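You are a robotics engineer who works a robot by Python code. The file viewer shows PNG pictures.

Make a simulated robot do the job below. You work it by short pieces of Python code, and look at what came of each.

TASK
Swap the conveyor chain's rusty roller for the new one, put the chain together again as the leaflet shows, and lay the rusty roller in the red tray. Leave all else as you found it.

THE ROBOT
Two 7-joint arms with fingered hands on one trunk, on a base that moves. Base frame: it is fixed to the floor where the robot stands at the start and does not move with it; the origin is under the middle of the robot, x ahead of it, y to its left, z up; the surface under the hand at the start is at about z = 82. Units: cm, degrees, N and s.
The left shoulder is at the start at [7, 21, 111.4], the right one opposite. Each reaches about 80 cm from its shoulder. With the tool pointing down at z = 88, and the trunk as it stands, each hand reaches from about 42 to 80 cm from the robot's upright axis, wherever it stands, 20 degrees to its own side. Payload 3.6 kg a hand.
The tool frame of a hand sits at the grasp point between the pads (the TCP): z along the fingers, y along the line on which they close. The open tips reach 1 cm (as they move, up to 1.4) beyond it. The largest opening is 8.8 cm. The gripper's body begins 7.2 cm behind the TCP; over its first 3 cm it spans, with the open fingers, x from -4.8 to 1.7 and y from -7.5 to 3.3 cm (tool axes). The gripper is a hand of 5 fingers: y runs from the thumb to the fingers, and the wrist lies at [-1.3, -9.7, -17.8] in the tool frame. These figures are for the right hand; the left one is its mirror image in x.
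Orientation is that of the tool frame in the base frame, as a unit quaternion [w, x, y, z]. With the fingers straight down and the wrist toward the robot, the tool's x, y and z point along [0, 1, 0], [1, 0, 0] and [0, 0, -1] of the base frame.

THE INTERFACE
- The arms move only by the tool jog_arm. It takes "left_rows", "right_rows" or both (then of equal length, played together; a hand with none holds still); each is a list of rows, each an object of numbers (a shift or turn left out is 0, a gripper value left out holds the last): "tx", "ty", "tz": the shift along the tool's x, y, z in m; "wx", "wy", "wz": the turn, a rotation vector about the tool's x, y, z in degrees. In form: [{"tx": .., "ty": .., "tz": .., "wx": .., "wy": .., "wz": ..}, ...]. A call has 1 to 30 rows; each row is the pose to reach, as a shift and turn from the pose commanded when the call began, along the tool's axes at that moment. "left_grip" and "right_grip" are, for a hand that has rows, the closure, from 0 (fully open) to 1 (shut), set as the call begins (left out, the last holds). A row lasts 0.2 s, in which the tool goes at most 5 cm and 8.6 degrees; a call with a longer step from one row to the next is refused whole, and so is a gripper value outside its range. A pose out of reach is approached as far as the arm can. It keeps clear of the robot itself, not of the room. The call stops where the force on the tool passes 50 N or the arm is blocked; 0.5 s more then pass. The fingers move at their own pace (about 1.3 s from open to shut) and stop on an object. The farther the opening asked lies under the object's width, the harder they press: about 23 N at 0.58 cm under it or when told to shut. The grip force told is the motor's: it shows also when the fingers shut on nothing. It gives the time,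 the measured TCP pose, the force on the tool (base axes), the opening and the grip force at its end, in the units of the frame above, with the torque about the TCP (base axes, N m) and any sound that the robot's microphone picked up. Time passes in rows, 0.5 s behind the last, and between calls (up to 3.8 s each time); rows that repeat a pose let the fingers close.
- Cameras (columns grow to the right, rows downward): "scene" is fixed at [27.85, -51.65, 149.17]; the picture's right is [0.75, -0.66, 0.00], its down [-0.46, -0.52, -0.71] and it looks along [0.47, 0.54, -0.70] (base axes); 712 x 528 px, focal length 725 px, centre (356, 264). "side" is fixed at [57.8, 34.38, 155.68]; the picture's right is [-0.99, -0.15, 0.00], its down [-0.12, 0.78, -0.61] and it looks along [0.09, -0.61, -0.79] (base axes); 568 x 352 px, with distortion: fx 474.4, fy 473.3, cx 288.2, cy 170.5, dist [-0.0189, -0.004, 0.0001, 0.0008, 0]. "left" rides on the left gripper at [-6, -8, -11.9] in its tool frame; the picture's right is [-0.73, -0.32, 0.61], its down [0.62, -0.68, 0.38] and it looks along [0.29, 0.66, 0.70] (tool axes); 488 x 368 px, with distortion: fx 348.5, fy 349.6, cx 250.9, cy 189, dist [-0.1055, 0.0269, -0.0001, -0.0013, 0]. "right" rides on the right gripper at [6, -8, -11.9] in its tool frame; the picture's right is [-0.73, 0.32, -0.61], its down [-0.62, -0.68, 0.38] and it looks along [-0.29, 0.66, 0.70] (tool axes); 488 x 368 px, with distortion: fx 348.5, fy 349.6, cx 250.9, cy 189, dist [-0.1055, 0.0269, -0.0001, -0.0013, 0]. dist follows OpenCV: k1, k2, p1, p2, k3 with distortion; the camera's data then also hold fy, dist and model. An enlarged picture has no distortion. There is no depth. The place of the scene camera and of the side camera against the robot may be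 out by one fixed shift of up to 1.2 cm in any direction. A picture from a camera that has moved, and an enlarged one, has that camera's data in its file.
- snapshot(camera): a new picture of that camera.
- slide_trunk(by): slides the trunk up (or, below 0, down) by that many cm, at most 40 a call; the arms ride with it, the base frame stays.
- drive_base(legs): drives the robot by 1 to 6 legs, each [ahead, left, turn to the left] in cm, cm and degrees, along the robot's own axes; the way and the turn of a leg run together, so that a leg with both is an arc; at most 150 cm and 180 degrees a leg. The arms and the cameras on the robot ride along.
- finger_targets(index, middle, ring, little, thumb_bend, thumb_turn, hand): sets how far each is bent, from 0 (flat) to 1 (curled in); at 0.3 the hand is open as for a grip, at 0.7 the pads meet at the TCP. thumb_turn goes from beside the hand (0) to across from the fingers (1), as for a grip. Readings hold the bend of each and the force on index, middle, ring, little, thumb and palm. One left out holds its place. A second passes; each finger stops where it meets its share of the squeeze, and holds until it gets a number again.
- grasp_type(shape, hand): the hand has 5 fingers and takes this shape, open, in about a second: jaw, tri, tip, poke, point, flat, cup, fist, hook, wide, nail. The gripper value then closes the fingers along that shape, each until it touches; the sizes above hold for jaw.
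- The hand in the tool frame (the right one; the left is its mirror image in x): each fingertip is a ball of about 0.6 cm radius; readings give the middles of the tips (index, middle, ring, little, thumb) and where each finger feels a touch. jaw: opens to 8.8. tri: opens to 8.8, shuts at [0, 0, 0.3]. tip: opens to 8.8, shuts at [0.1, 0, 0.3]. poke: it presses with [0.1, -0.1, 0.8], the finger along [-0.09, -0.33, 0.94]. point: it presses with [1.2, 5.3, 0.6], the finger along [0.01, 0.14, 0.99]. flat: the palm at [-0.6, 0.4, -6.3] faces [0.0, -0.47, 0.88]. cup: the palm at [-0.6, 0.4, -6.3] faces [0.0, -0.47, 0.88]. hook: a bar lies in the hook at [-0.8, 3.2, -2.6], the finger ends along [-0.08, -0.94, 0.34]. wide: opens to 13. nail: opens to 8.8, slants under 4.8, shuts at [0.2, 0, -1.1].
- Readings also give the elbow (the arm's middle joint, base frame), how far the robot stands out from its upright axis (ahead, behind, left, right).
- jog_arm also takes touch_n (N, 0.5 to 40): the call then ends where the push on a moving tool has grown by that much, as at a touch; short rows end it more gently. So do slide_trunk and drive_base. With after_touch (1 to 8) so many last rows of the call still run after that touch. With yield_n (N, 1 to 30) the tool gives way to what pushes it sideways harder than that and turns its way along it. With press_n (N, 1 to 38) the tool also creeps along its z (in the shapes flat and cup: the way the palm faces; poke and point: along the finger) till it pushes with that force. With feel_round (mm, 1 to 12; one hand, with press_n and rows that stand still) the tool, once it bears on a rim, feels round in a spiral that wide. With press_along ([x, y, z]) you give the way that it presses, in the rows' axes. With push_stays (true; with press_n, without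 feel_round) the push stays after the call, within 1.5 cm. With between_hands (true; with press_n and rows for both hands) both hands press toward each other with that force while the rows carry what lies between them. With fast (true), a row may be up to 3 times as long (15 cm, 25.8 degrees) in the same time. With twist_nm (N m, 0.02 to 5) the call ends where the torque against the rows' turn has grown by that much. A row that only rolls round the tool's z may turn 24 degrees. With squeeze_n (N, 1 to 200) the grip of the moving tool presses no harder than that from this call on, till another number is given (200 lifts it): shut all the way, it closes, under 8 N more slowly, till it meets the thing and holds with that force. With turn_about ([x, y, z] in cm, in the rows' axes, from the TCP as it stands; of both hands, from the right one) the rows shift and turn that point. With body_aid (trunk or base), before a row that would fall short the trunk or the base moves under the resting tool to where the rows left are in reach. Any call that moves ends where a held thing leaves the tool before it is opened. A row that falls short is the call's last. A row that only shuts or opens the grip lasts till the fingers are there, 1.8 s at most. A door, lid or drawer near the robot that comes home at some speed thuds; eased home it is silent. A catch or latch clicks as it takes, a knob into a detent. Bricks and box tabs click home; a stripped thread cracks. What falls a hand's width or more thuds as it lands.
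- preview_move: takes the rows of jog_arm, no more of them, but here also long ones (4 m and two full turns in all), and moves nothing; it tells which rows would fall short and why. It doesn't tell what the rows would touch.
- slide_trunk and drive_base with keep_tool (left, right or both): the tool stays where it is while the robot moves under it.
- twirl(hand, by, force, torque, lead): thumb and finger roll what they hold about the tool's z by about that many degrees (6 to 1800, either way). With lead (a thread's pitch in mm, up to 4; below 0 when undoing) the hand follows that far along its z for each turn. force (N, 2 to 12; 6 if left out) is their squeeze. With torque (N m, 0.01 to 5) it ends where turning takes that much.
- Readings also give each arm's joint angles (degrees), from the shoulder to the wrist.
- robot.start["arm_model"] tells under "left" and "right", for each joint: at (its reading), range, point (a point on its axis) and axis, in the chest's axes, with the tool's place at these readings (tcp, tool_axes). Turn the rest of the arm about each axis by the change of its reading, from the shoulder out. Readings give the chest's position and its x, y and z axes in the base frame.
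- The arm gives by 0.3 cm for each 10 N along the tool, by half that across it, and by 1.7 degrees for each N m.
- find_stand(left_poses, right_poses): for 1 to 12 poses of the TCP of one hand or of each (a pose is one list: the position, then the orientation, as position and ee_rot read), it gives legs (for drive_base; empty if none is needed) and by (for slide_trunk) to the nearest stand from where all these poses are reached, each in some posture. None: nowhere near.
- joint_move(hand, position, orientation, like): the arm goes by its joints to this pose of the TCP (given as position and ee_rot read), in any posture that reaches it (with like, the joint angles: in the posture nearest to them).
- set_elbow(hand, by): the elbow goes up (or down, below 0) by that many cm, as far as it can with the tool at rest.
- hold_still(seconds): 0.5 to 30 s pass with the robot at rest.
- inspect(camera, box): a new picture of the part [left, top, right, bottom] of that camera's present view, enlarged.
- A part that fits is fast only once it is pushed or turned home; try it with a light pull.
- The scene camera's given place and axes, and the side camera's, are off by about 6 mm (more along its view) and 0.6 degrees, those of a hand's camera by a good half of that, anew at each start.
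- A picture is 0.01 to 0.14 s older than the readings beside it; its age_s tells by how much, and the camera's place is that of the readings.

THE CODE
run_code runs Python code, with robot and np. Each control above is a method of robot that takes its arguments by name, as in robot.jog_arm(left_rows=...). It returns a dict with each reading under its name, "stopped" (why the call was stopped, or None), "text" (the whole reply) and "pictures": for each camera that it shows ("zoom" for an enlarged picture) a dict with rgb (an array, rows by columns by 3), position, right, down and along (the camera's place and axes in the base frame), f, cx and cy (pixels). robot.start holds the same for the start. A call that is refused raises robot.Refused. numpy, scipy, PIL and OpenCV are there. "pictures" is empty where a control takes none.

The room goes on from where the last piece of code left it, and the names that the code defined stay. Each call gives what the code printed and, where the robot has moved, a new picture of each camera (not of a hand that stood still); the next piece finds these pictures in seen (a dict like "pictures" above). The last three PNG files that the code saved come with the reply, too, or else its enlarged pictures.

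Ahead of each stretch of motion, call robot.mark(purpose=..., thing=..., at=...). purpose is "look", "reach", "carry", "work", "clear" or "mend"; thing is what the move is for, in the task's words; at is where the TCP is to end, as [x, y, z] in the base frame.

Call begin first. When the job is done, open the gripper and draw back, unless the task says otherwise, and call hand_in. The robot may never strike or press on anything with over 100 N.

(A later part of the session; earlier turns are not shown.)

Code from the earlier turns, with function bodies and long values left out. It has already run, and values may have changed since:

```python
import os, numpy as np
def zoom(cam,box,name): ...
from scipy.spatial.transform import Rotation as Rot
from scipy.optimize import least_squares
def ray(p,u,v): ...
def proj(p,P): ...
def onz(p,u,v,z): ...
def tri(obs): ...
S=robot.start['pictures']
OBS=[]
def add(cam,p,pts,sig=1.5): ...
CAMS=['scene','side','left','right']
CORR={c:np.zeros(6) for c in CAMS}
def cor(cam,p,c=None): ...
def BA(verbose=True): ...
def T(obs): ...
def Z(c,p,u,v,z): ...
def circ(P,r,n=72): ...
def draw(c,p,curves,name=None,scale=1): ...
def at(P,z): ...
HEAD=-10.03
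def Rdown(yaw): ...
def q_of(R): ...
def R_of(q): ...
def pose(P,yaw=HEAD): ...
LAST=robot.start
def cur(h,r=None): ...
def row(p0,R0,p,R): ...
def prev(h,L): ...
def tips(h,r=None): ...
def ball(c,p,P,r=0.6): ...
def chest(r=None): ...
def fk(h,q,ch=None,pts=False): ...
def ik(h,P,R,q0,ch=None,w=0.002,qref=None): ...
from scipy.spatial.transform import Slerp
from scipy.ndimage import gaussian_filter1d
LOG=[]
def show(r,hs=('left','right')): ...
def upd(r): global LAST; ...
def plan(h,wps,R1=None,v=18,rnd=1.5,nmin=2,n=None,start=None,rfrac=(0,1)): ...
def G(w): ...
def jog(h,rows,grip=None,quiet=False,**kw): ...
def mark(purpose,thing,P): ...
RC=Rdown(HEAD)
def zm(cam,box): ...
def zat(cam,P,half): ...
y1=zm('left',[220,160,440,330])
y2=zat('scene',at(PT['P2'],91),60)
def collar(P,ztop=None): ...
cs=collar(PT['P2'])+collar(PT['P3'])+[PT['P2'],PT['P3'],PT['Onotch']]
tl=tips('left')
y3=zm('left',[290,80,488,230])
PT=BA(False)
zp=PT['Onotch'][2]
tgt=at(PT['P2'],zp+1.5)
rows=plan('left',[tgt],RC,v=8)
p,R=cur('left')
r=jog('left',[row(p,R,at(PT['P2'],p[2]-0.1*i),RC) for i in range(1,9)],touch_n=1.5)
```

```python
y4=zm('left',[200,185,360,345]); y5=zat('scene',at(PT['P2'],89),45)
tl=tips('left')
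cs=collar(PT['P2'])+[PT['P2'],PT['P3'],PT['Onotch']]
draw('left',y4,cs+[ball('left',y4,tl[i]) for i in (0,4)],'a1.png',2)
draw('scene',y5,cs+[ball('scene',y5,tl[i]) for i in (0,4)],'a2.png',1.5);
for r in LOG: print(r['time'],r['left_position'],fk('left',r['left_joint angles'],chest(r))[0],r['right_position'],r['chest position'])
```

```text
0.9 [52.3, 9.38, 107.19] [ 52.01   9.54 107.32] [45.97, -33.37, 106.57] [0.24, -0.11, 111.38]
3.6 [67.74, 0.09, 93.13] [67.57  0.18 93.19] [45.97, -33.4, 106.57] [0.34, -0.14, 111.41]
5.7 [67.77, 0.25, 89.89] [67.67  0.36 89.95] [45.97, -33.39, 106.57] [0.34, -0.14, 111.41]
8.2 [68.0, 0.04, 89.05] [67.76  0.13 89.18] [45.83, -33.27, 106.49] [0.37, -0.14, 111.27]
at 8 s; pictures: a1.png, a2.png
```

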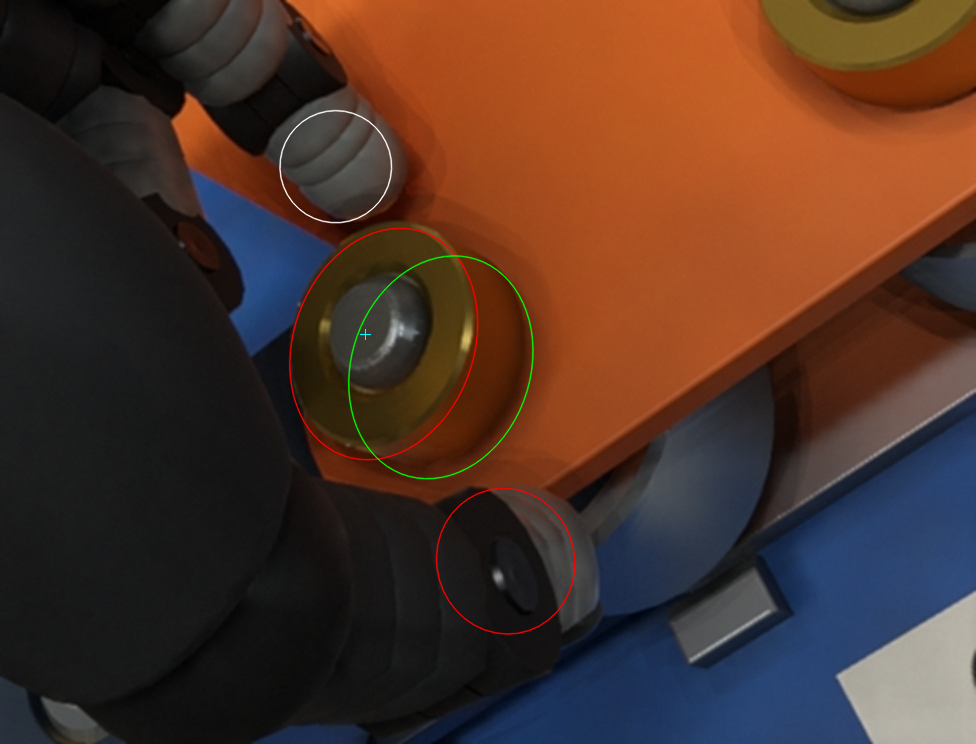

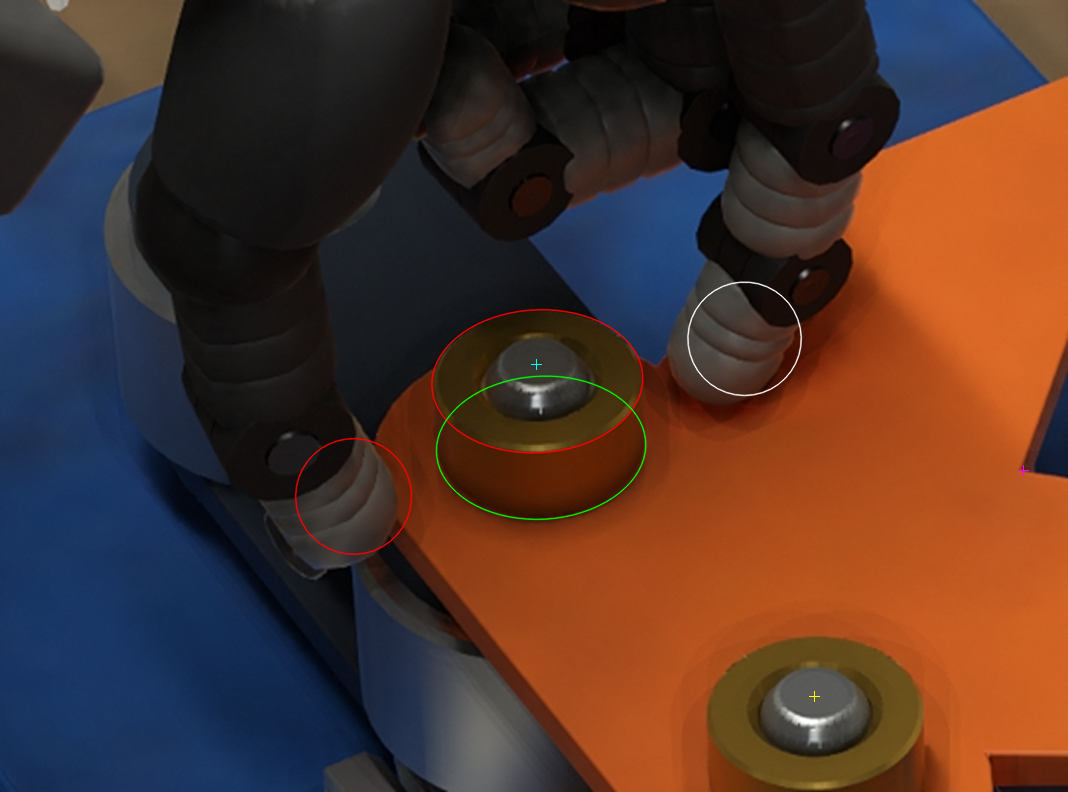

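```python
# general adjustment: frames (noisy hand poses), world points, tool points
FR={}   # name -> (hand,p,R)
OB2=[]  # (cam,pic,frame of the camera or None,point name,u,v,sig)
TP={}   # tool points: name -> (frame, local, sigma)
def frame(name,h,r=None): FR[name]=(h,)+cur(h,r)
frame('l0','left',robot.start); frame('r0','right',robot.start); frame('l1','left',LOG[1]); frame('l2','left',LOG[3])
for c,p,n,u,v,s in OBS:
    f=None
    if c=='left': f='l1' if (p is y1 or p is y3) else 'l0'
    if c=='right': f='r0'
    OB2.append((c,p,f,n,u,v,s))
def tp(name,f,loc,s=0.07): TP[name]=(f,np.array(loc,float),s)
for i in range(3): tp(f'tl0_{i}','l0',robot.start['left_fingertips'][i]); tp(f'tr0_{i}','r0',robot.start['right_fingertips'][i])
tp('tl0_4','l0',robot.start['left_fingertips'][4]); tp('tr0_4','r0',robot.start['right_fingertips'][4])
def ob(c,p,f,pts,sc=1,sig=1.5):
    for n,(u,v) in pts.items(): OB2.append((c,p,f if c in('left','right') else None,n,u/sc,v/sc,sig))
tp('tl1_0','l1',LOG[1]['left_fingertips'][0],0.12); tp('tl1_4','l1',LOG[1]['left_fingertips'][4],0.12)
tp('tl2_0','l2',LOG[3]['left_fingertips'][0]); tp('tl2_4','l2',LOG[3]['left_fingertips'][4])
ob('left',y1,'l1',{'tl1_0':(130,248)},2,2.5); ob('left',y1,'l1',{'tl1_4':(305,650)},2,5)
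ob('scene',y2,None,{'tl1_0':(683,251),'tl1_4':(352,380)},1.5,3)
ob('left',y4,'l2',{'tl2_0':(350,164)},2,2.5); ob('left',y4,'l2',{'tl2_4':(528,566)},2,5); ob('left',y4,'l2',{'P2':(363,327)},2,2)
ob('scene',y5,None,{'tl2_0':(727,347),'tl2_4':(338,510)},1.5,3)
DF={}
def fpose(f,d=None):
    h,p,R=FR[f]; d=DF.get(f,np.zeros(6)) if d is None else d
    return p+d[:3],Rot.from_rotvec(np.radians(d[3:])).as_matrix()@R
def fcam(c,pic,f,cc=None,d=None):
    q=cor(c,pic,cc)
    if f is None: return q
    h,p,R=FR[f]; p2,R2=fpose(f,d); D=R2@R.T
    q['position']=p2+D@(q['position']-p)
    for k in('right','down','along'): q[k]=D@q[k]
    return q
def BA2(verbose=True):
    global PT
    wn=sorted(set(o[3] for o in OB2)-set(TP)); tn=sorted(TP); fn=sorted(FR)
    for n in wn:
        if n not in PT: PT[n]=tri([(fcam(c,p,f),u,v) for c,p,f,m,u,v,s in OB2 if m==n])[0]
    x0=np.concatenate([CORR[c] for c in CAMS]+[DF.get(f,np.zeros(6)) for f in fn]+[PT[n] for n in wn]+[TP[n][1] for n in tn])
    def un(x):
        C={c:x[6*i:6*i+6] for i,c in enumerate(CAMS)}; k=24
        D={f:x[k+6*i:k+6*i+6] for i,f in enumerate(fn)}; k+=6*len(fn)
        P={n:x[k+3*i:k+3*i+3] for i,n in enumerate(wn)}; k+=3*len(wn)
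        L={n:x[k+3*i:k+3*i+3] for i,n in enumerate(tn)}
        for n in tn:
            p,R=fpose(TP[n][0],D[TP[n][0]]); P[n]=p+R@L[n]
        return C,D,P,L
    def res(x):
        C,D,P,L=un(x); r=[]; cache={}
        for c,p,f,n,u,v,s in OB2:
            if id(p) not in cache: cache[id(p)]=fcam(c,p,f,C[c],D.get(f))
            r+=list((proj(cache[id(p)],P[n])-[u,v])/s)
        for c in CAMS:
            sp,sr=(0.7,0.4) if c in('scene','side') else (0.22,0.22)
            r+=list(C[c][:3]/sp)+list(C[c][3:]/sr)
        for f in fn: r+=list(D[f][:3]/0.08)+list(D[f][3:]/0.15)
        for n in tn: r+=list((L[n]-TP[n][1])/TP[n][2])
        def lev(LL,s=0.02):
            z=np.array([P[n][2] for n in LL]); return list((z-z.mean())/s)
        r+=lev(['P2','P3','P4','P5'])+lev(['P1','P6'])+lev(['B1','B2','B3','B4'])+lev([n for n in wn if n[0]=='O'],0.04)
        for i in range(2,6): r+=list((P[f'P{i-1}']+P[f'P{i+1}']-2*P[f'P{i}'])[:2]/0.06)
        r.append((P['Onotch'][2]-88.12)/0.1)
        return np.array(r)
    s=least_squares(res,x0,loss='soft_l1',f_scale=2,max_nfev=15)
    C,D,P,L=un(s.x); CORR.update(C); DF.update(D); PT.update(P)
    if verbose:
        for c in CAMS: print(c,C[c])
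        for f in fn: print(f,D[f])
        for n in ['P1','P2','P3','P4','P5','P6','Onotch','N','B1']: print(n,P[n])
        r=res(s.x)[:2*len(OB2)].reshape(-1,2); print('rms',np.sqrt((r**2).mean()))
        for o,rr in zip(OB2,r):
            if np.abs(rr).max()>2: print('  big',o[0],o[3],rr)
    return L
L=BA2()
print({k:v for k,v in L.items() if k[:3] in('tl1','tl2')})
p,R=fpose('l2'); print('pin in tool',R.T@(PT['P2']-p),'tips mid in tool',(L['tl2_0']+L['tl2_4'])/2)
```

```text
scene [ 0.95 -0.12 -0.99  0.1  -0.46  0.07]
side [-0.2  -0.65  0.09  0.02 -0.08 -0.13]
left [-0.11 -0.07  0.39  0.11 -0.09  0.2 ]
right [-0.08 -0.06  0.11  0.06  0.08  0.17]
l0 [ 0.06 -0.01 -0.02  0.07 -0.02 -0.09]
l1 [-0.    0.02  0.02 -0.01 -0.03  0.06]
l2 [-0.06  0.03 -0.01  0.   -0.01  0.01]
r0 [-0.   -0.01 -0.01  0.02 -0.1  -0.07]
P1 [69.09  5.88 87.6 ]
P2 [68.07  0.17 89.38]
P3 [67.04 -5.51 89.38]
P4 [ 66.02 -11.18  89.39]
P5 [ 65.   -16.86  89.38]
P6 [ 63.99 -22.56  87.61]
Onotch [71.69 -3.42 88.13]
N [ 57.22 -63.56  84.76]
B1 [66.3  11.09 84.24]
rms 0.34973102812500684
{'tl1_0': array([-0.09,  2.51,  0.45]), 'tl1_4': array([-0.11, -2.59,  0.37]), 'tl2_0': array([-0.04,  2.33,  0.38]), 'tl2_4': array([-0.11, -2.41,  0.29])}
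pin in tool [ 0.13  0.11 -0.33] tips mid in tool [-0.07 -0.04  0.34]
at 8 s; pictures: none, as the robot has not moved
```

```python
def rel(x=0,y=0,z=0,wx=0,wy=0,wz=0): return dict(tx=x/100,ty=y/100,tz=z/100,wx=wx,wy=wy,wz=wz)
r=jog('left',[rel(0.17,0.1,-0.12)])
r=jog('left',[rel()],grip=1.0,squeeze_n=8)
y6=zm('left',[200,185,360,345]); y7=zat('scene',at(PT['P2'],89),45)
tl=tips('left')
cs=collar(PT['P2'])+[PT['P2'],PT['P3'],PT['Onotch']]
draw('left',y6,cs+[ball('left',y6,tl[i]) for i in (0,4)],'a1.png',2)
draw('scene',y7,cs+[ball('scene',y7,tl[i]) for i in (0,4)],'a2.png',1.5);
```

```text
t 8.8 stopped None
left p [67.96  0.3  89.11] yaw -9.82 zax [-0.09 -0.07] F [-0.4, 0.0, -0.4] M [0.03, 0.0, 0.03] w 3.32 gf 0.0
   tips [[-0.01, 2.35, 0.38], [0.78, -0.43, -3.99], [2.09, -0.59, -4.58], [2.95, -0.63, -5.2], [-0.08, -2.38, 0.26]] ff [0.0, 0.1, 0.0, 0.0, 0.0, 0.0] q [94.3, 9.2, -107.5, 61.0, 72.3, -51.3, 53.6]
   > left joints allow a turn about the tool's z of: [60.0, -50.0]
t 10.4 stopped None
left p [68.03  0.19 89.11] yaw -9.82 zax [ 0.07 -0.09] F [1.2, -1.4, 0.2] M [-0.02, 0.02, -0.03] w 1.66 gf 7.8
   tips [[0.07, 1.4, 0.38], [0.65, -0.28, -4.53], [2.08, -0.6, -5.15], [3.04, -0.6, -5.56], [0.06, -1.46, 0.18]] ff [8.8, 0.0, 0.0, 0.0, 6.6, 0.0] q [94.3, 9.2, -107.5, 60.8, 72.3, -51.3, 53.5]
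   > left_mean force: [1.04, -0.79, -0.02]
   > left_touch: [[0.11, 1.12, 0.37], -, -, -, [0.1, -1.09, 0.23]]
   > right_mean force: [-0.02, -0.17, -0.02]
   > left joints allow a turn about the tool's z of: [60.0, -50.0]
at 10 s; pictures: scene, left, side, a1.png, a2.png
```

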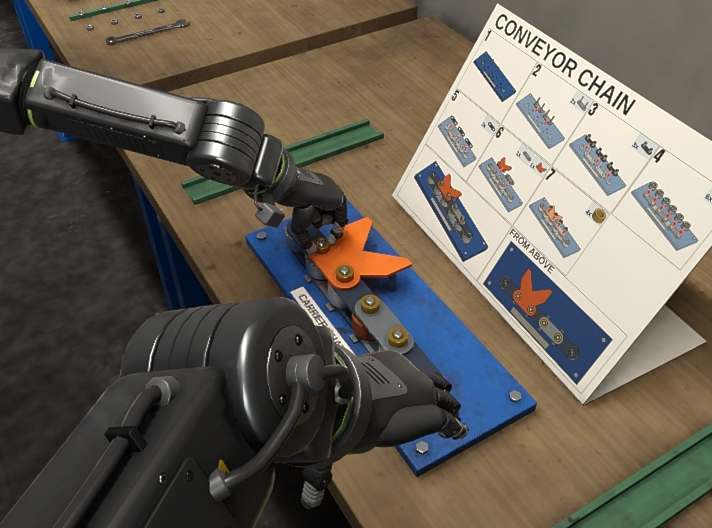

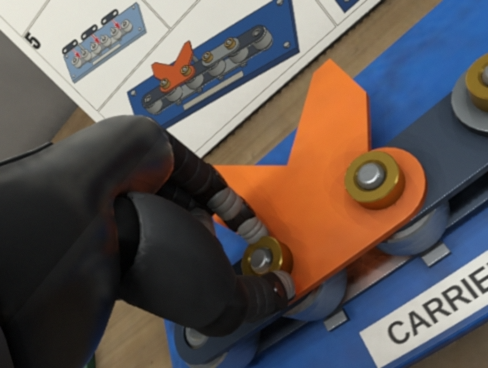

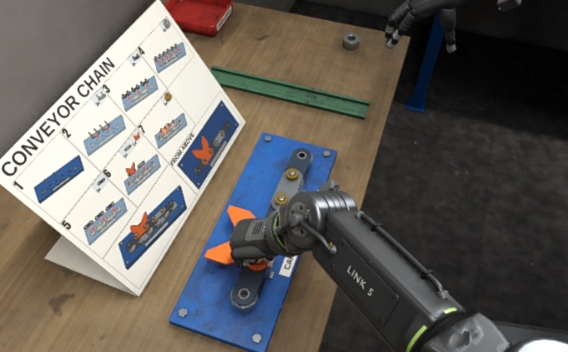

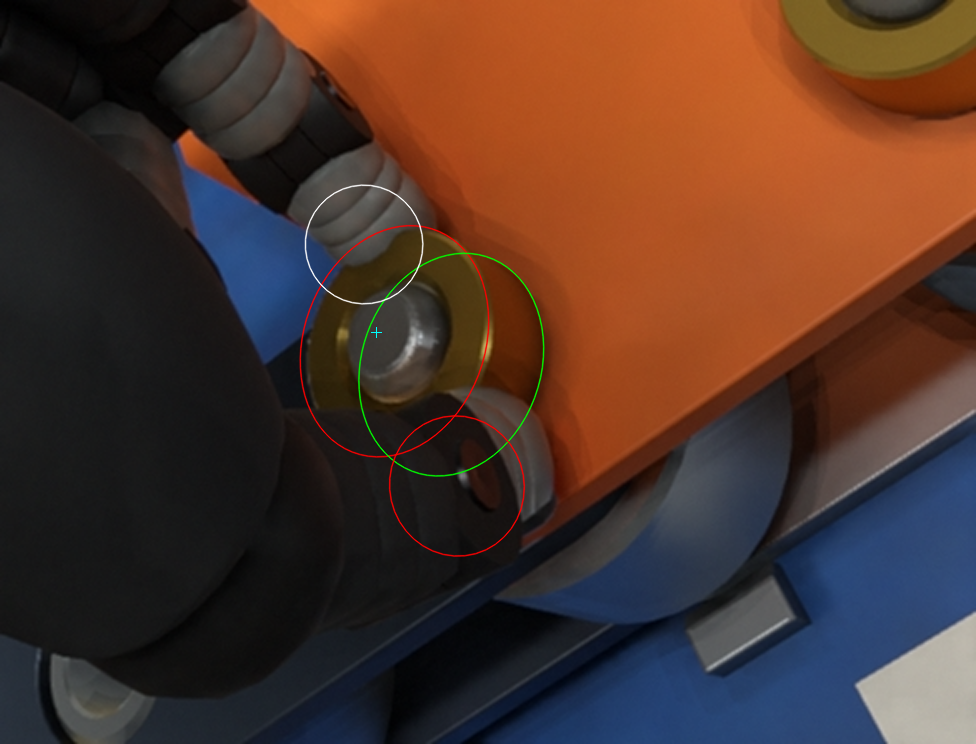

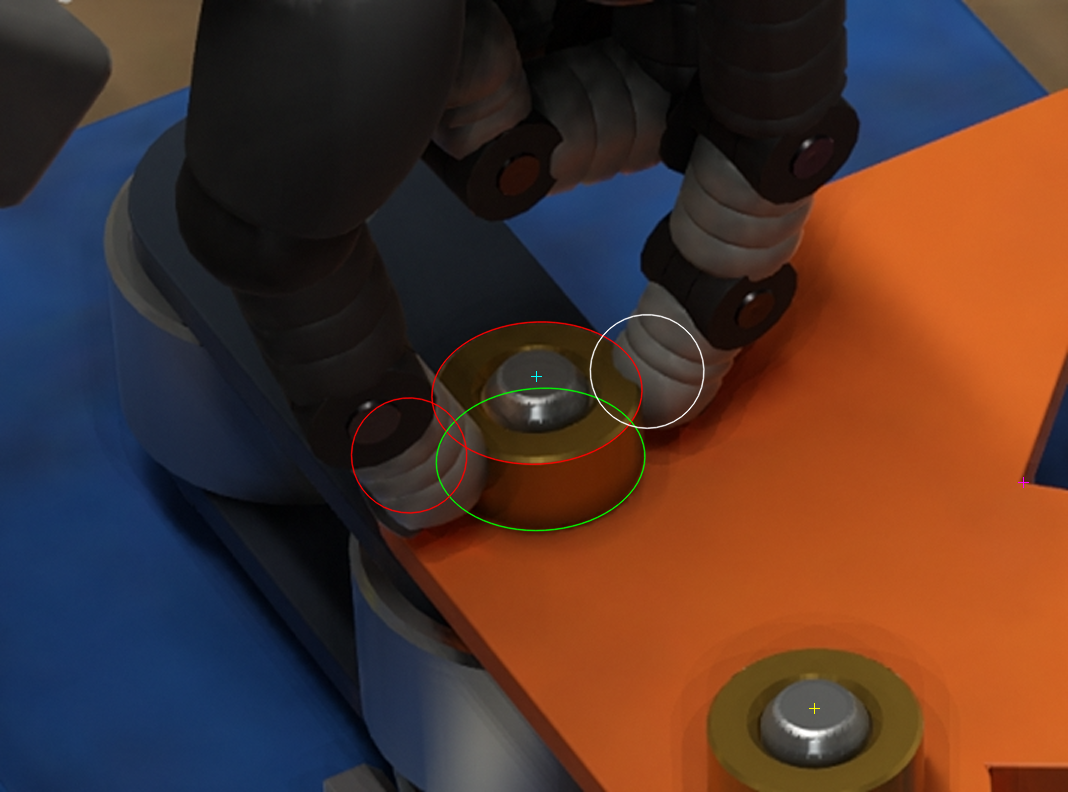

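```python
GR={}
GR['c2_pick']=cur('left')
U=np.array([np.cos(np.radians(HEAD)),np.sin(np.radians(HEAD)),0]); V=np.array([-U[1],U[0],0]); UP=np.array([0,0,1.])
ZT=82.45
SP={'c2':at(PT['P1']+11.0*V+2.5*U,ZT+1.0),'c3':at(PT['P1']+11.0*V-3.0*U,ZT+1.0)}
print(SP)
mark('carry','left collar of the orange plate',SP['c2'])
r=jog('left',[rel(z=-z) for z in (0.15,0.45,0.9,1.4,1.9,2.4)],touch_n=7)
y6=zm('left',[200,185,360,345]); y7=zat('scene',at(PT['P2'],90),45)
draw('left',y6,[],'a1.png',2); draw('scene',y7,[],'a2.png',1.5);
```

```text
{'c2': array([73.46, 16.27, 83.45]), 'c3': array([68.05, 17.23, 83.45])}
t 12.0 stopped stopped in row 6 (left hand): the held thing left the tool; the commanded pose is now the measured one
left p [68.03  0.07 90.4 ] yaw -9.82 zax [-0.09 -0.07] F [0.3, -0.3, -0.6] M [-0.01, 0.0, 0.0] w 0.18 gf 0.0
   tips [[-0.11, 0.75, 0.39], [0.69, -0.29, -4.04], [2.09, -0.61, -4.69], [3.08, -0.64, -5.19], [0.11, -0.68, 0.34]] ff [0.1, 0.1, 0.0, 0.0, 0.0, 0.0] q [95.2, 9.4, -106.4, 61.1, 72.9, -52.6, 52.7]
   > left joints allow a turn about the tool's z of: [60.0, -50.0]
   > stopped in row 6 (left hand): the held thing left the tool; the commanded pose is now the measured one
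at 12 s; pictures: scene, left, side, a1.png, a2.png
```

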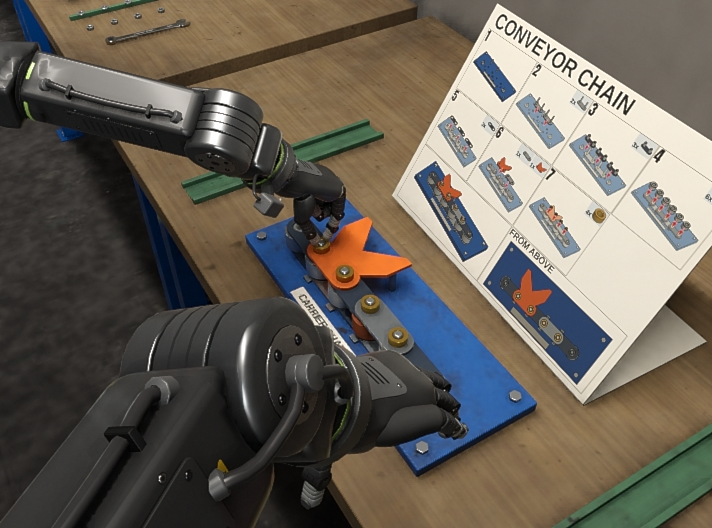

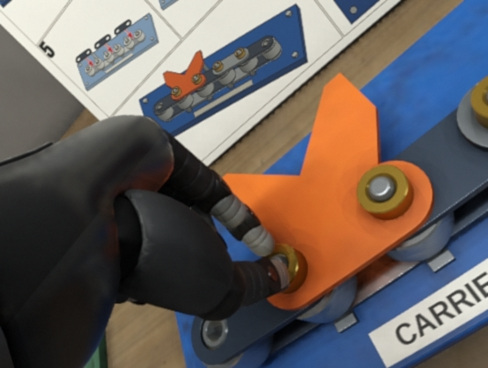

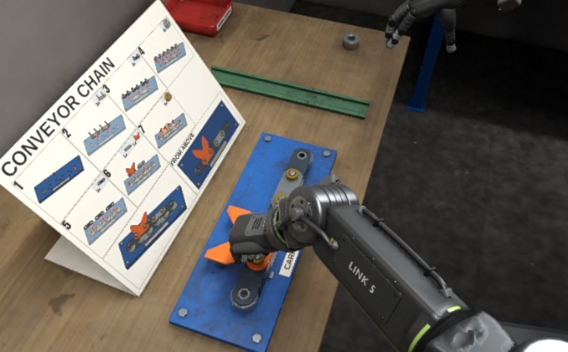

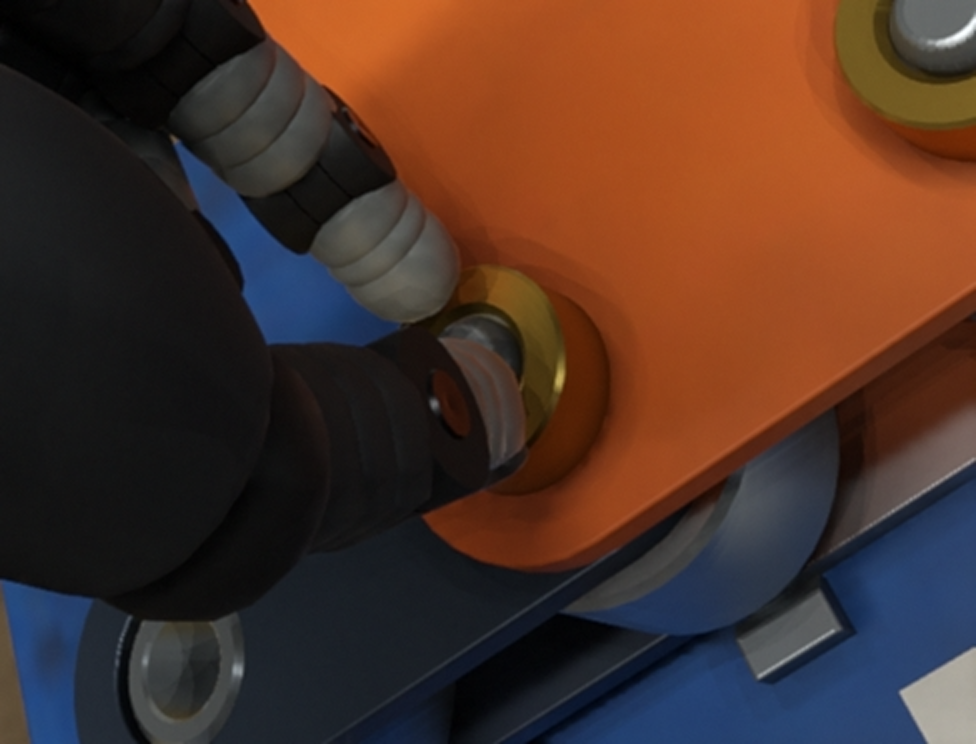

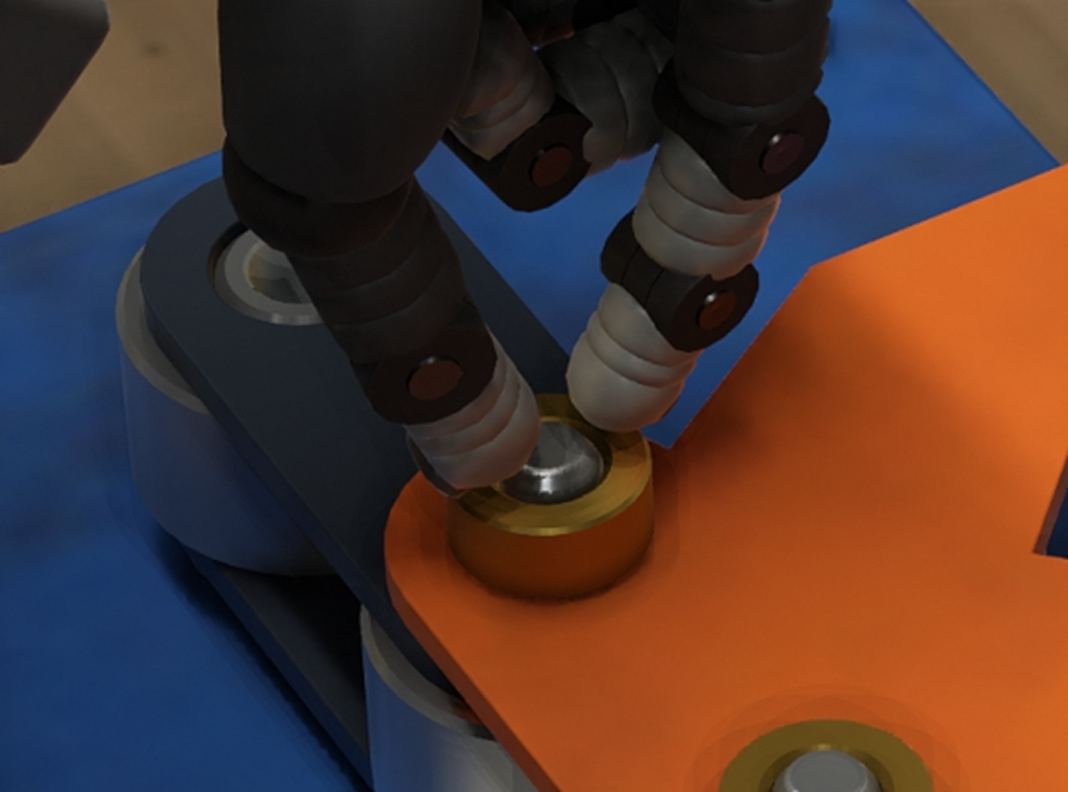

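```python
RT=RC@Rot.from_rotvec([np.radians(-4),0,0]).as_matrix()
tgt=np.array([68.07,0.15,88.97])
mark('mend','left collar of the orange plate',tgt)
p,R=cur('left')
rows=[rel(z=-0.05),rel(z=-0.05)]+plan('left',[tgt],RT,v=4)
r=jog('left',rows,grip=G(3.3))
r=jog('left',[rel()],grip=1.0,squeeze_n=18)
y6=zm('left',[200,185,360,345]); y7=zat('scene',at(PT['P2'],90),45)
draw('left',y6,[],'a1.png',2); draw('scene',y7,[],'a2.png',1.5);
```

```text
t 14.2 stopped None
left p [68.12  0.17 89.03] yaw -9.73 zax [ 3.98 -0.99] F [0.4, 0.0, 1.1] M [0.0, -0.01, 0.04] w 3.33 gf 0.1
   tips [[-0.02, 2.37, 0.26], [0.69, -0.29, -4.04], [2.01, -0.61, -4.6], [3.08, -0.64, -5.19], [0.04, -2.37, 0.31]] ff [0.1, 0.0, 0.0, 0.0, 0.0, 0.0] q [94.3, 11.2, -108.3, 65.6, 65.4, -49.1, 60.2]
   > left joints allow a turn about the tool's z of: [60.0, -60.0]
t 15.9 stopped None
left p [68.07  0.13 88.95] yaw -9.90 zax [ 3.83 -0.82] F [-1.0, -3.1, -0.7] M [0.02, 0.12, -0.03] w 1.36 gf 18.0
   tips [[-0.13, 1.38, 0.36], [0.74, -0.37, -4.58], [2.13, -0.63, -5.09], [3.15, -0.61, -5.77], [0.13, -1.48, 0.37]] ff [17.3, 0.1, 0.1, 0.0, 17.6, 0.1] q [94.3, 11.1, -108.2, 65.4, 65.7, -49.2, 59.9]
   > left_mean force: [-0.65, -0.56, 0.45]
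   > left_touch: [[-0.07, 0.97, 0.27], -, -, -, [0.19, -1.46, 0.81]]
   > right_mean force: [-0.03, 0.07, 0.15]
   > left joints allow a turn about the tool's z of: [60.0, -60.0]
at 16 s; pictures: scene, left, side, a1.png, a2.png
```

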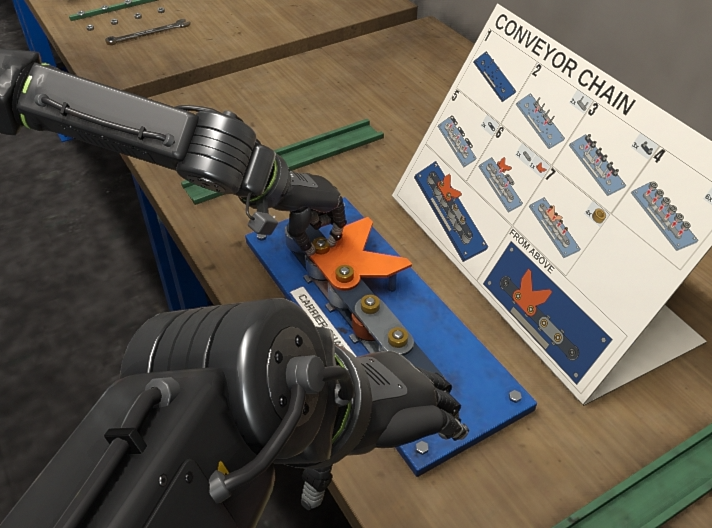

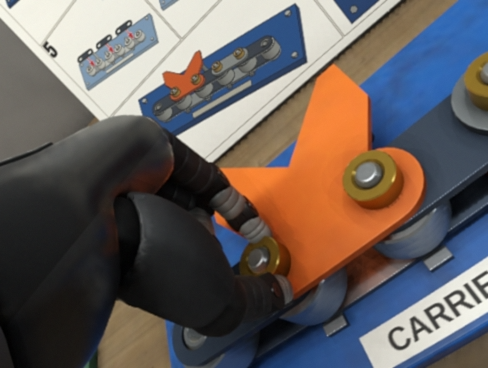

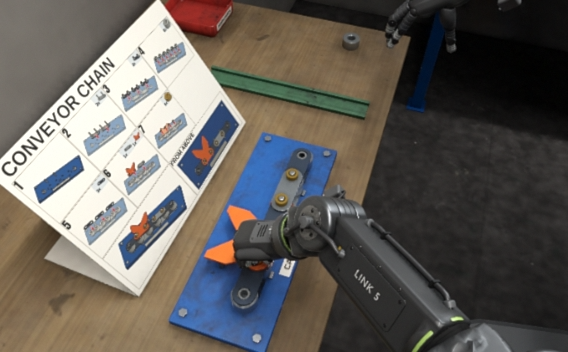

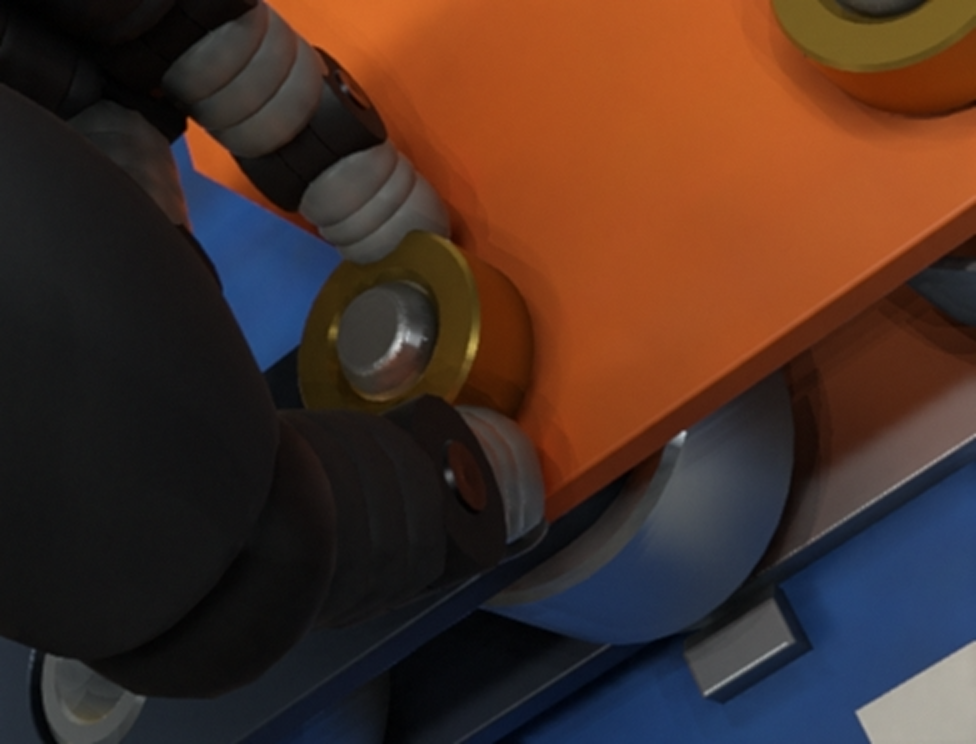

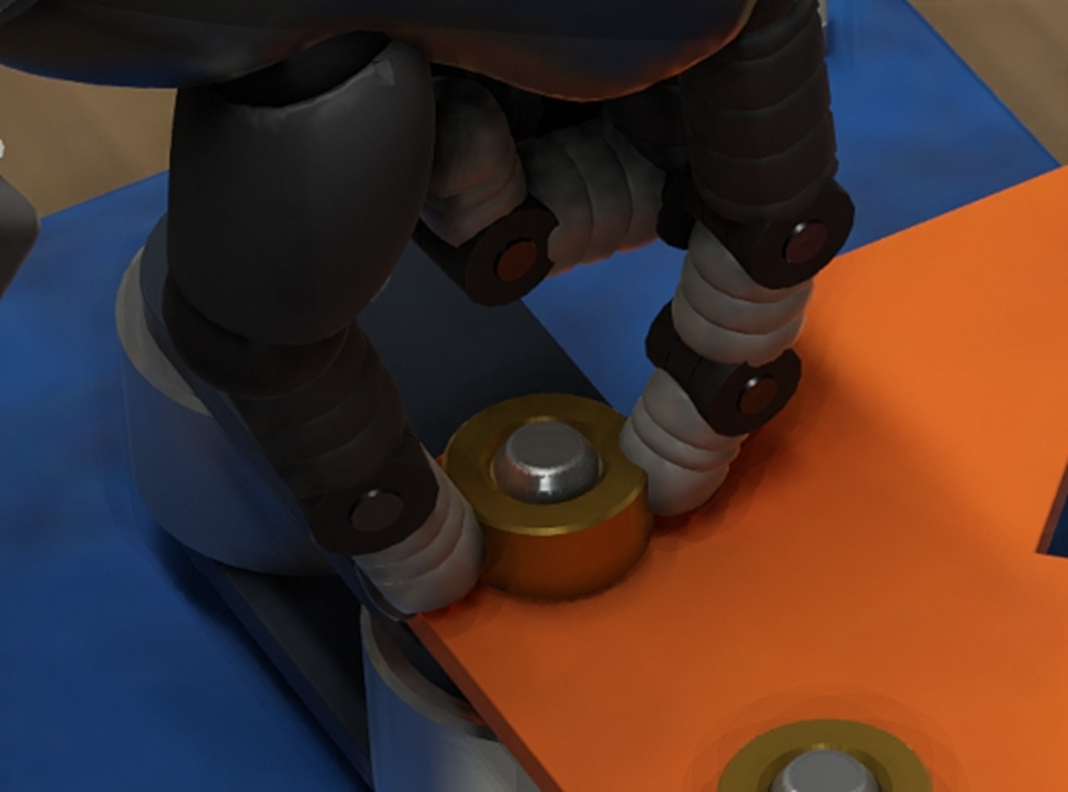

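```python
def wrow(h,d,R1=None):
    p,R=cur(h); return row(p,R,p+np.array(d,float),R if R1 is None else R1)
r=jog('left',[wrow('left',[0,0,0.15]),wrow('left',[0,0,0.3]),wrow('left',[0,0,0.3]),wrow('left',[0,0,0.3])])
y6=zm('left',[200,185,360,345]); y7=zat('scene',at(PT['P2'],90),45)
draw('left',y6,[],'a1.png',2); draw('scene',y7,[],'a2.png',1.5);
```

```text
t 16.9 stopped None
left p [68.09  0.17 89.  ] yaw -9.73 zax [ 3.75 -0.89] F [-0.5, -2.5, -5.4] M [0.01, 0.06, -0.07] w 1.34 gf 17.8
   tips [[-0.13, 1.38, 0.36], [0.7, -0.21, -4.98], [2.03, -0.54, -5.48], [3.12, -0.48, -5.86], [0.13, -1.48, 0.37]] ff [17.5, 0.0, 0.1, 0.0, 17.1, 0.0] q [94.4, 11.2, -108.1, 65.7, 65.7, -49.3, 59.9]
   > left_mean force: [-0.6, -2.56, -4.51]
   > left_touch: [[-0.15, 0.99, 0.24], -, -, -, [0.16, -1.52, 0.8]]
   > right_mean force: [-0.11, 0.08, 0.41]
   > left joints allow a turn about the tool's z of: [60.0, -60.0]
at 17 s; pictures: scene, side, a1.png, a2.png
```

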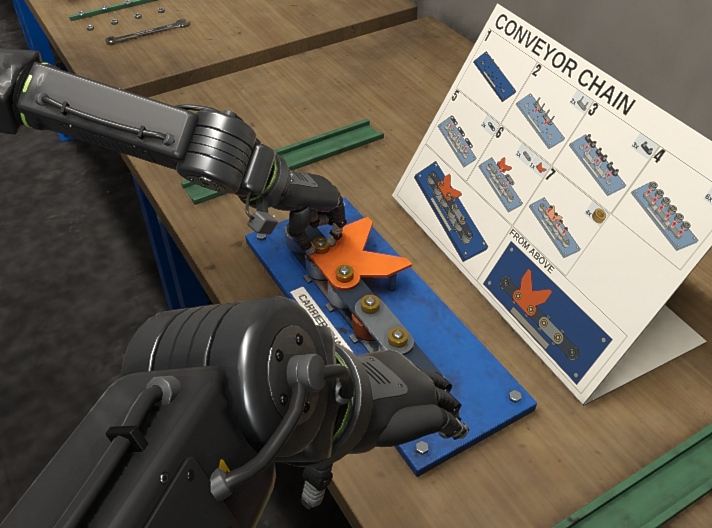

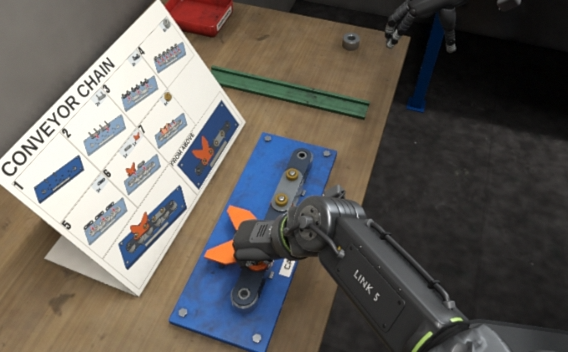

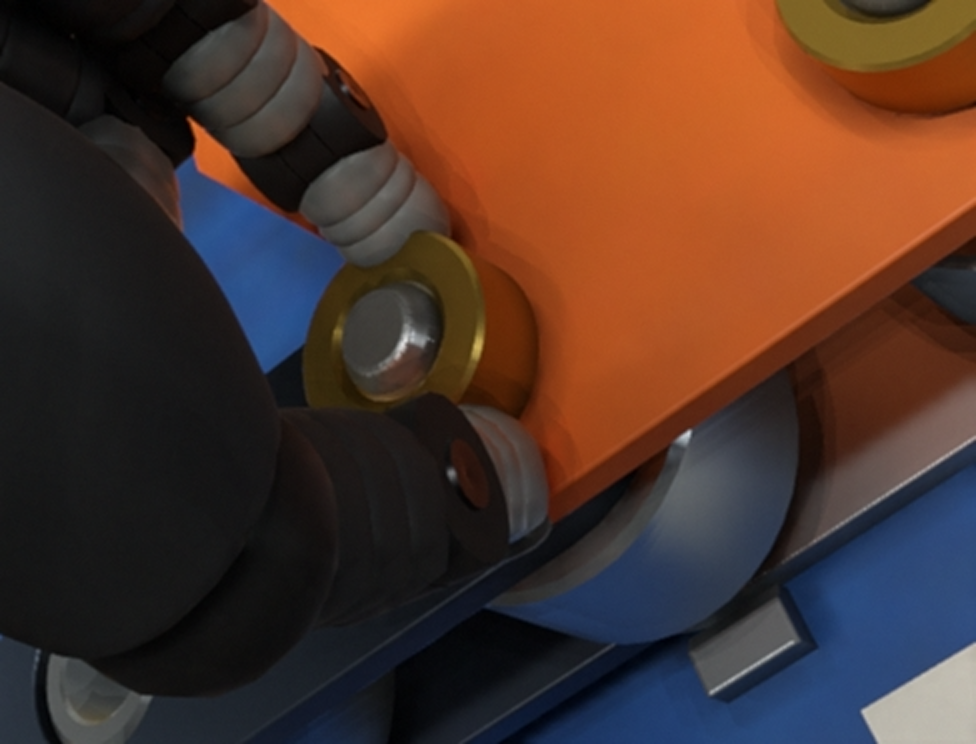

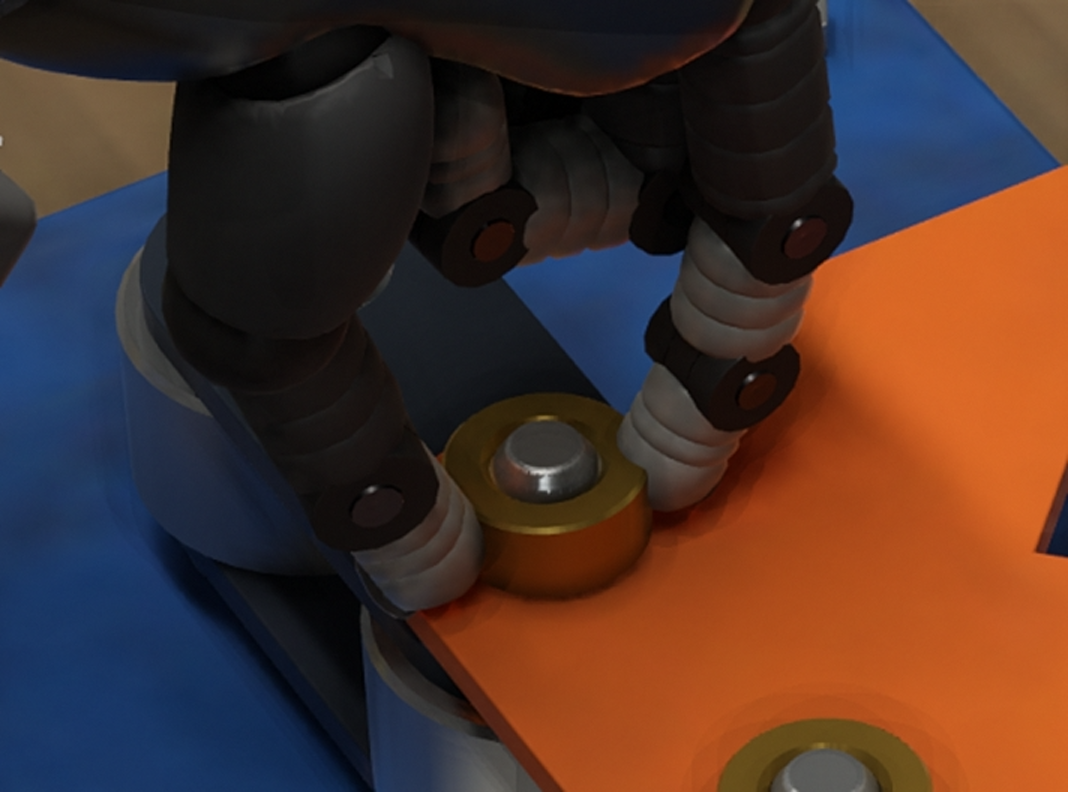

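```python
r=jog('left',[wrow('left',[0,0,0.15]),wrow('left',[0,0,0.3]),wrow('left',[0,0,0.3]),wrow('left',[0,0,0.3])])
y6=zm('left',[200,185,360,345]); y7=zat('scene',at(PT['P2'],90),45)
draw('left',y6,[],'a1.png',2); draw('scene',y7,[],'a2.png',1.5);
```

```text
t 18.1 stopped None
left p [68.02 -0.08 89.63] yaw -10.06 zax [ 3.99 -0.84] F [-0.2, -5.3, -0.1] M [0.0, 0.01, 0.01] w 0.98 gf 17.8
   tips [[-0.2, 1.02, 0.28], [0.69, -0.16, -4.97], [2.08, -0.34, -5.5], [3.14, -0.49, -6.01], [-0.61, -0.69, 0.09]] ff [13.5, 0.0, 0.1, 0.0, 17.3, 0.1] q [94.8, 11.3, -107.9, 65.9, 65.8, -49.5, 59.7]
   > left_mean force: [-0.78, -4.82, 0.1]
   > left_touch: [[0.12, 0.94, 0.78], -, -, -, [-0.18, -0.8, 0.7]]
   > right_mean force: [-0.01, -0.17, -0.08]
   > left joints allow a turn about the tool's z of: [60.0, -60.0]
at 18 s; pictures: scene, left, side, a1.png, a2.png
```

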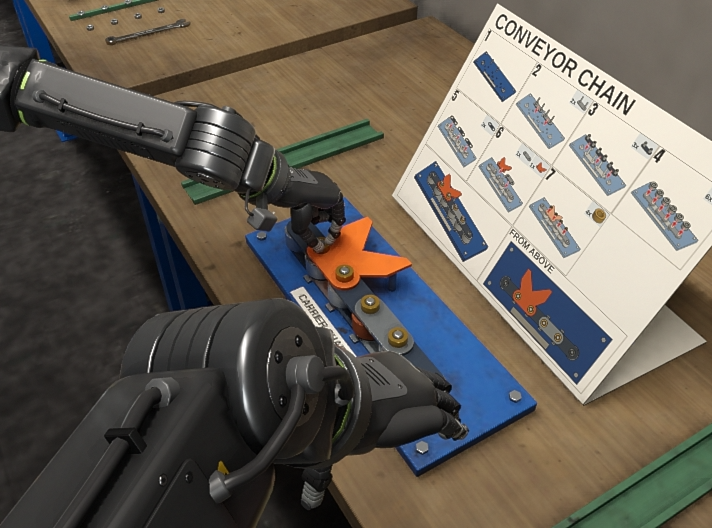

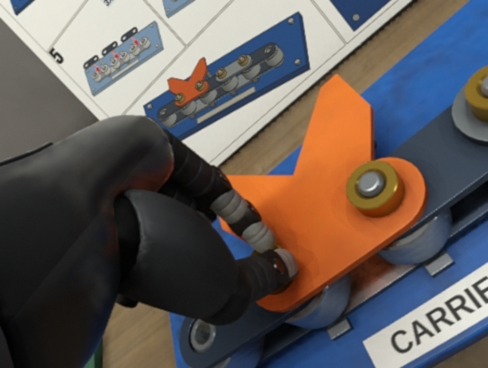

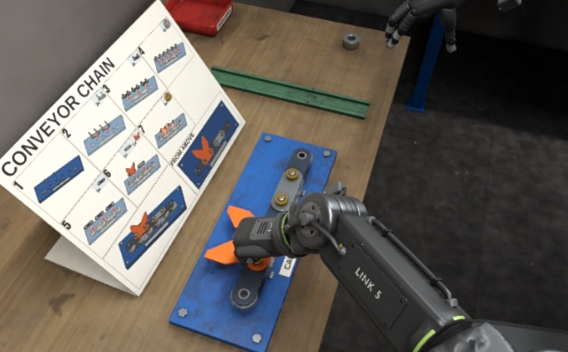

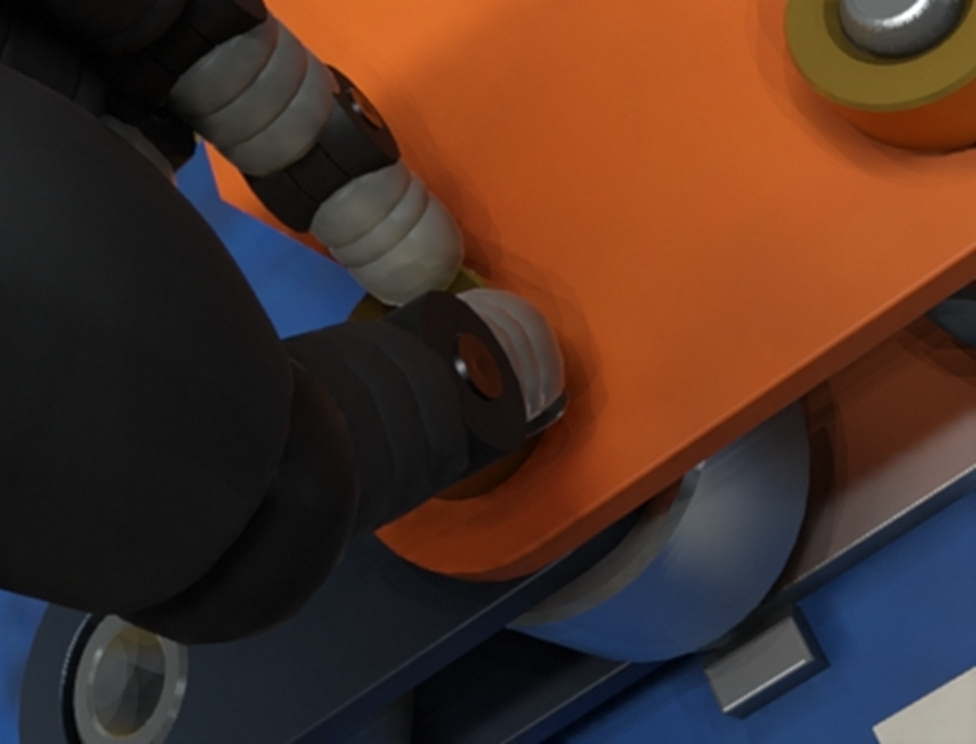

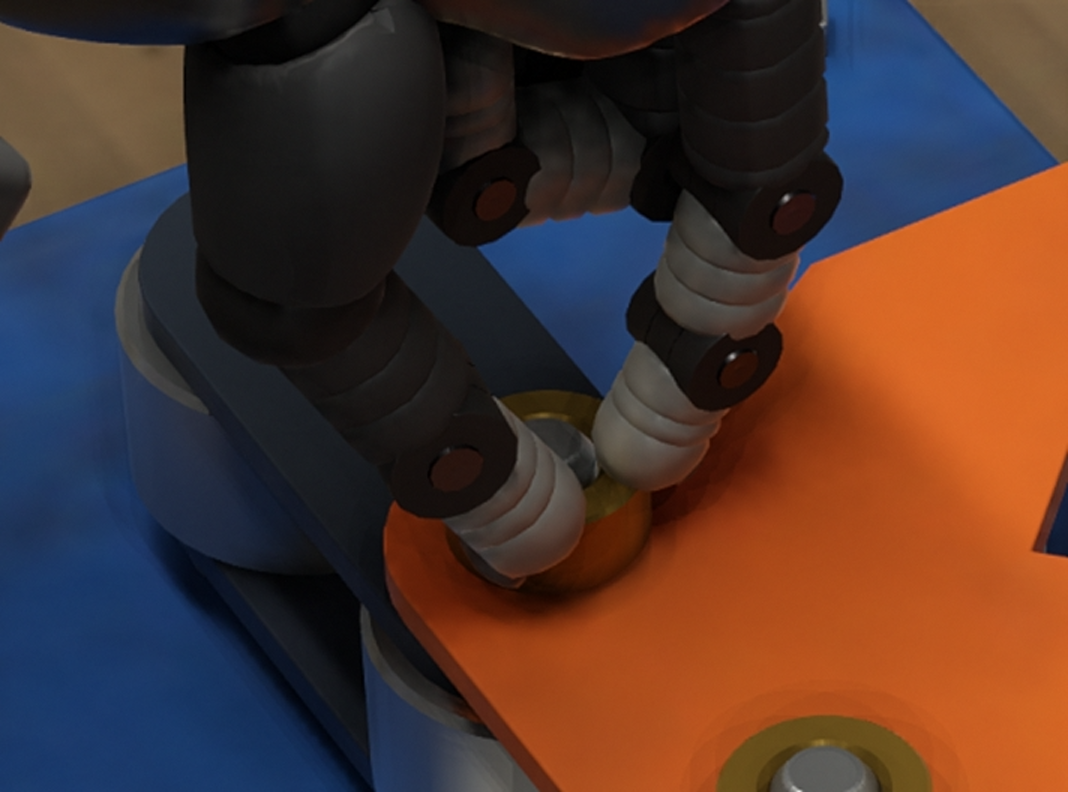

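```python
mark('mend','left collar of the orange plate',[68.1,0.3,91.2])
p,R=cur('left')
RT2=RC@Rot.from_rotvec([np.radians(-1.5),0,0]).as_matrix()
r=jog('left',[rel()]+plan('left',[[68.1,0.3,91.2]],RT2,v=6),grip=G(4.5),squeeze_n=200)
show(upd(robot.grasp_type(shape='tri',hand='left')),['left'])
y6=zm('left',[200,185,360,345]); y7=zat('scene',at(PT['P2'],90),45)
draw('left',y6,[],'a1.png',2); draw('scene',y7,[],'a2.png',1.5);
```

```text
t 20.9 stopped None
left p [68.16  0.56 91.23] yaw -9.98 zax [ 1.7  -0.07] F [0.2, 0.0, -0.2] M [-0.02, 0.02, -0.01] w 4.46 gf 0.2
   tips [[0.06, 2.87, 0.31], [0.74, -0.39, -3.93], [2.08, -0.56, -4.63], [2.92, -0.71, -5.16], [0.0, -2.98, 0.29]] ff [0.1, 0.0, 0.1, 0.1, 0.0, 0.1] q [95.8, 11.0, -106.1, 63.6, 70.7, -52.4, 54.0]
   > left joints allow a turn about the tool's z of: [60.0, -60.0]
t 21.8 stopped None
left p [68.15  0.55 91.23] yaw -9.98 zax [ 1.7  -0.07] F [0.4, 0.4, -0.1] M [-0.01, 0.02, 0.01] w 8.01 gf 0.1
   tips [[-0.53, 4.76, 0.24], [0.73, 4.54, 0.42], [2.08, -0.56, -4.63], [2.92, -0.71, -5.16], [-0.13, -4.86, 0.11]] ff [0.0, 0.0, 0.0, 0.1, 0.1, 0.1] q [95.8, 11.0, -106.1, 63.6, 70.7, -52.4, 54.0]
at 23 s; pictures: scene, left, side, a1.png, a2.png
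```

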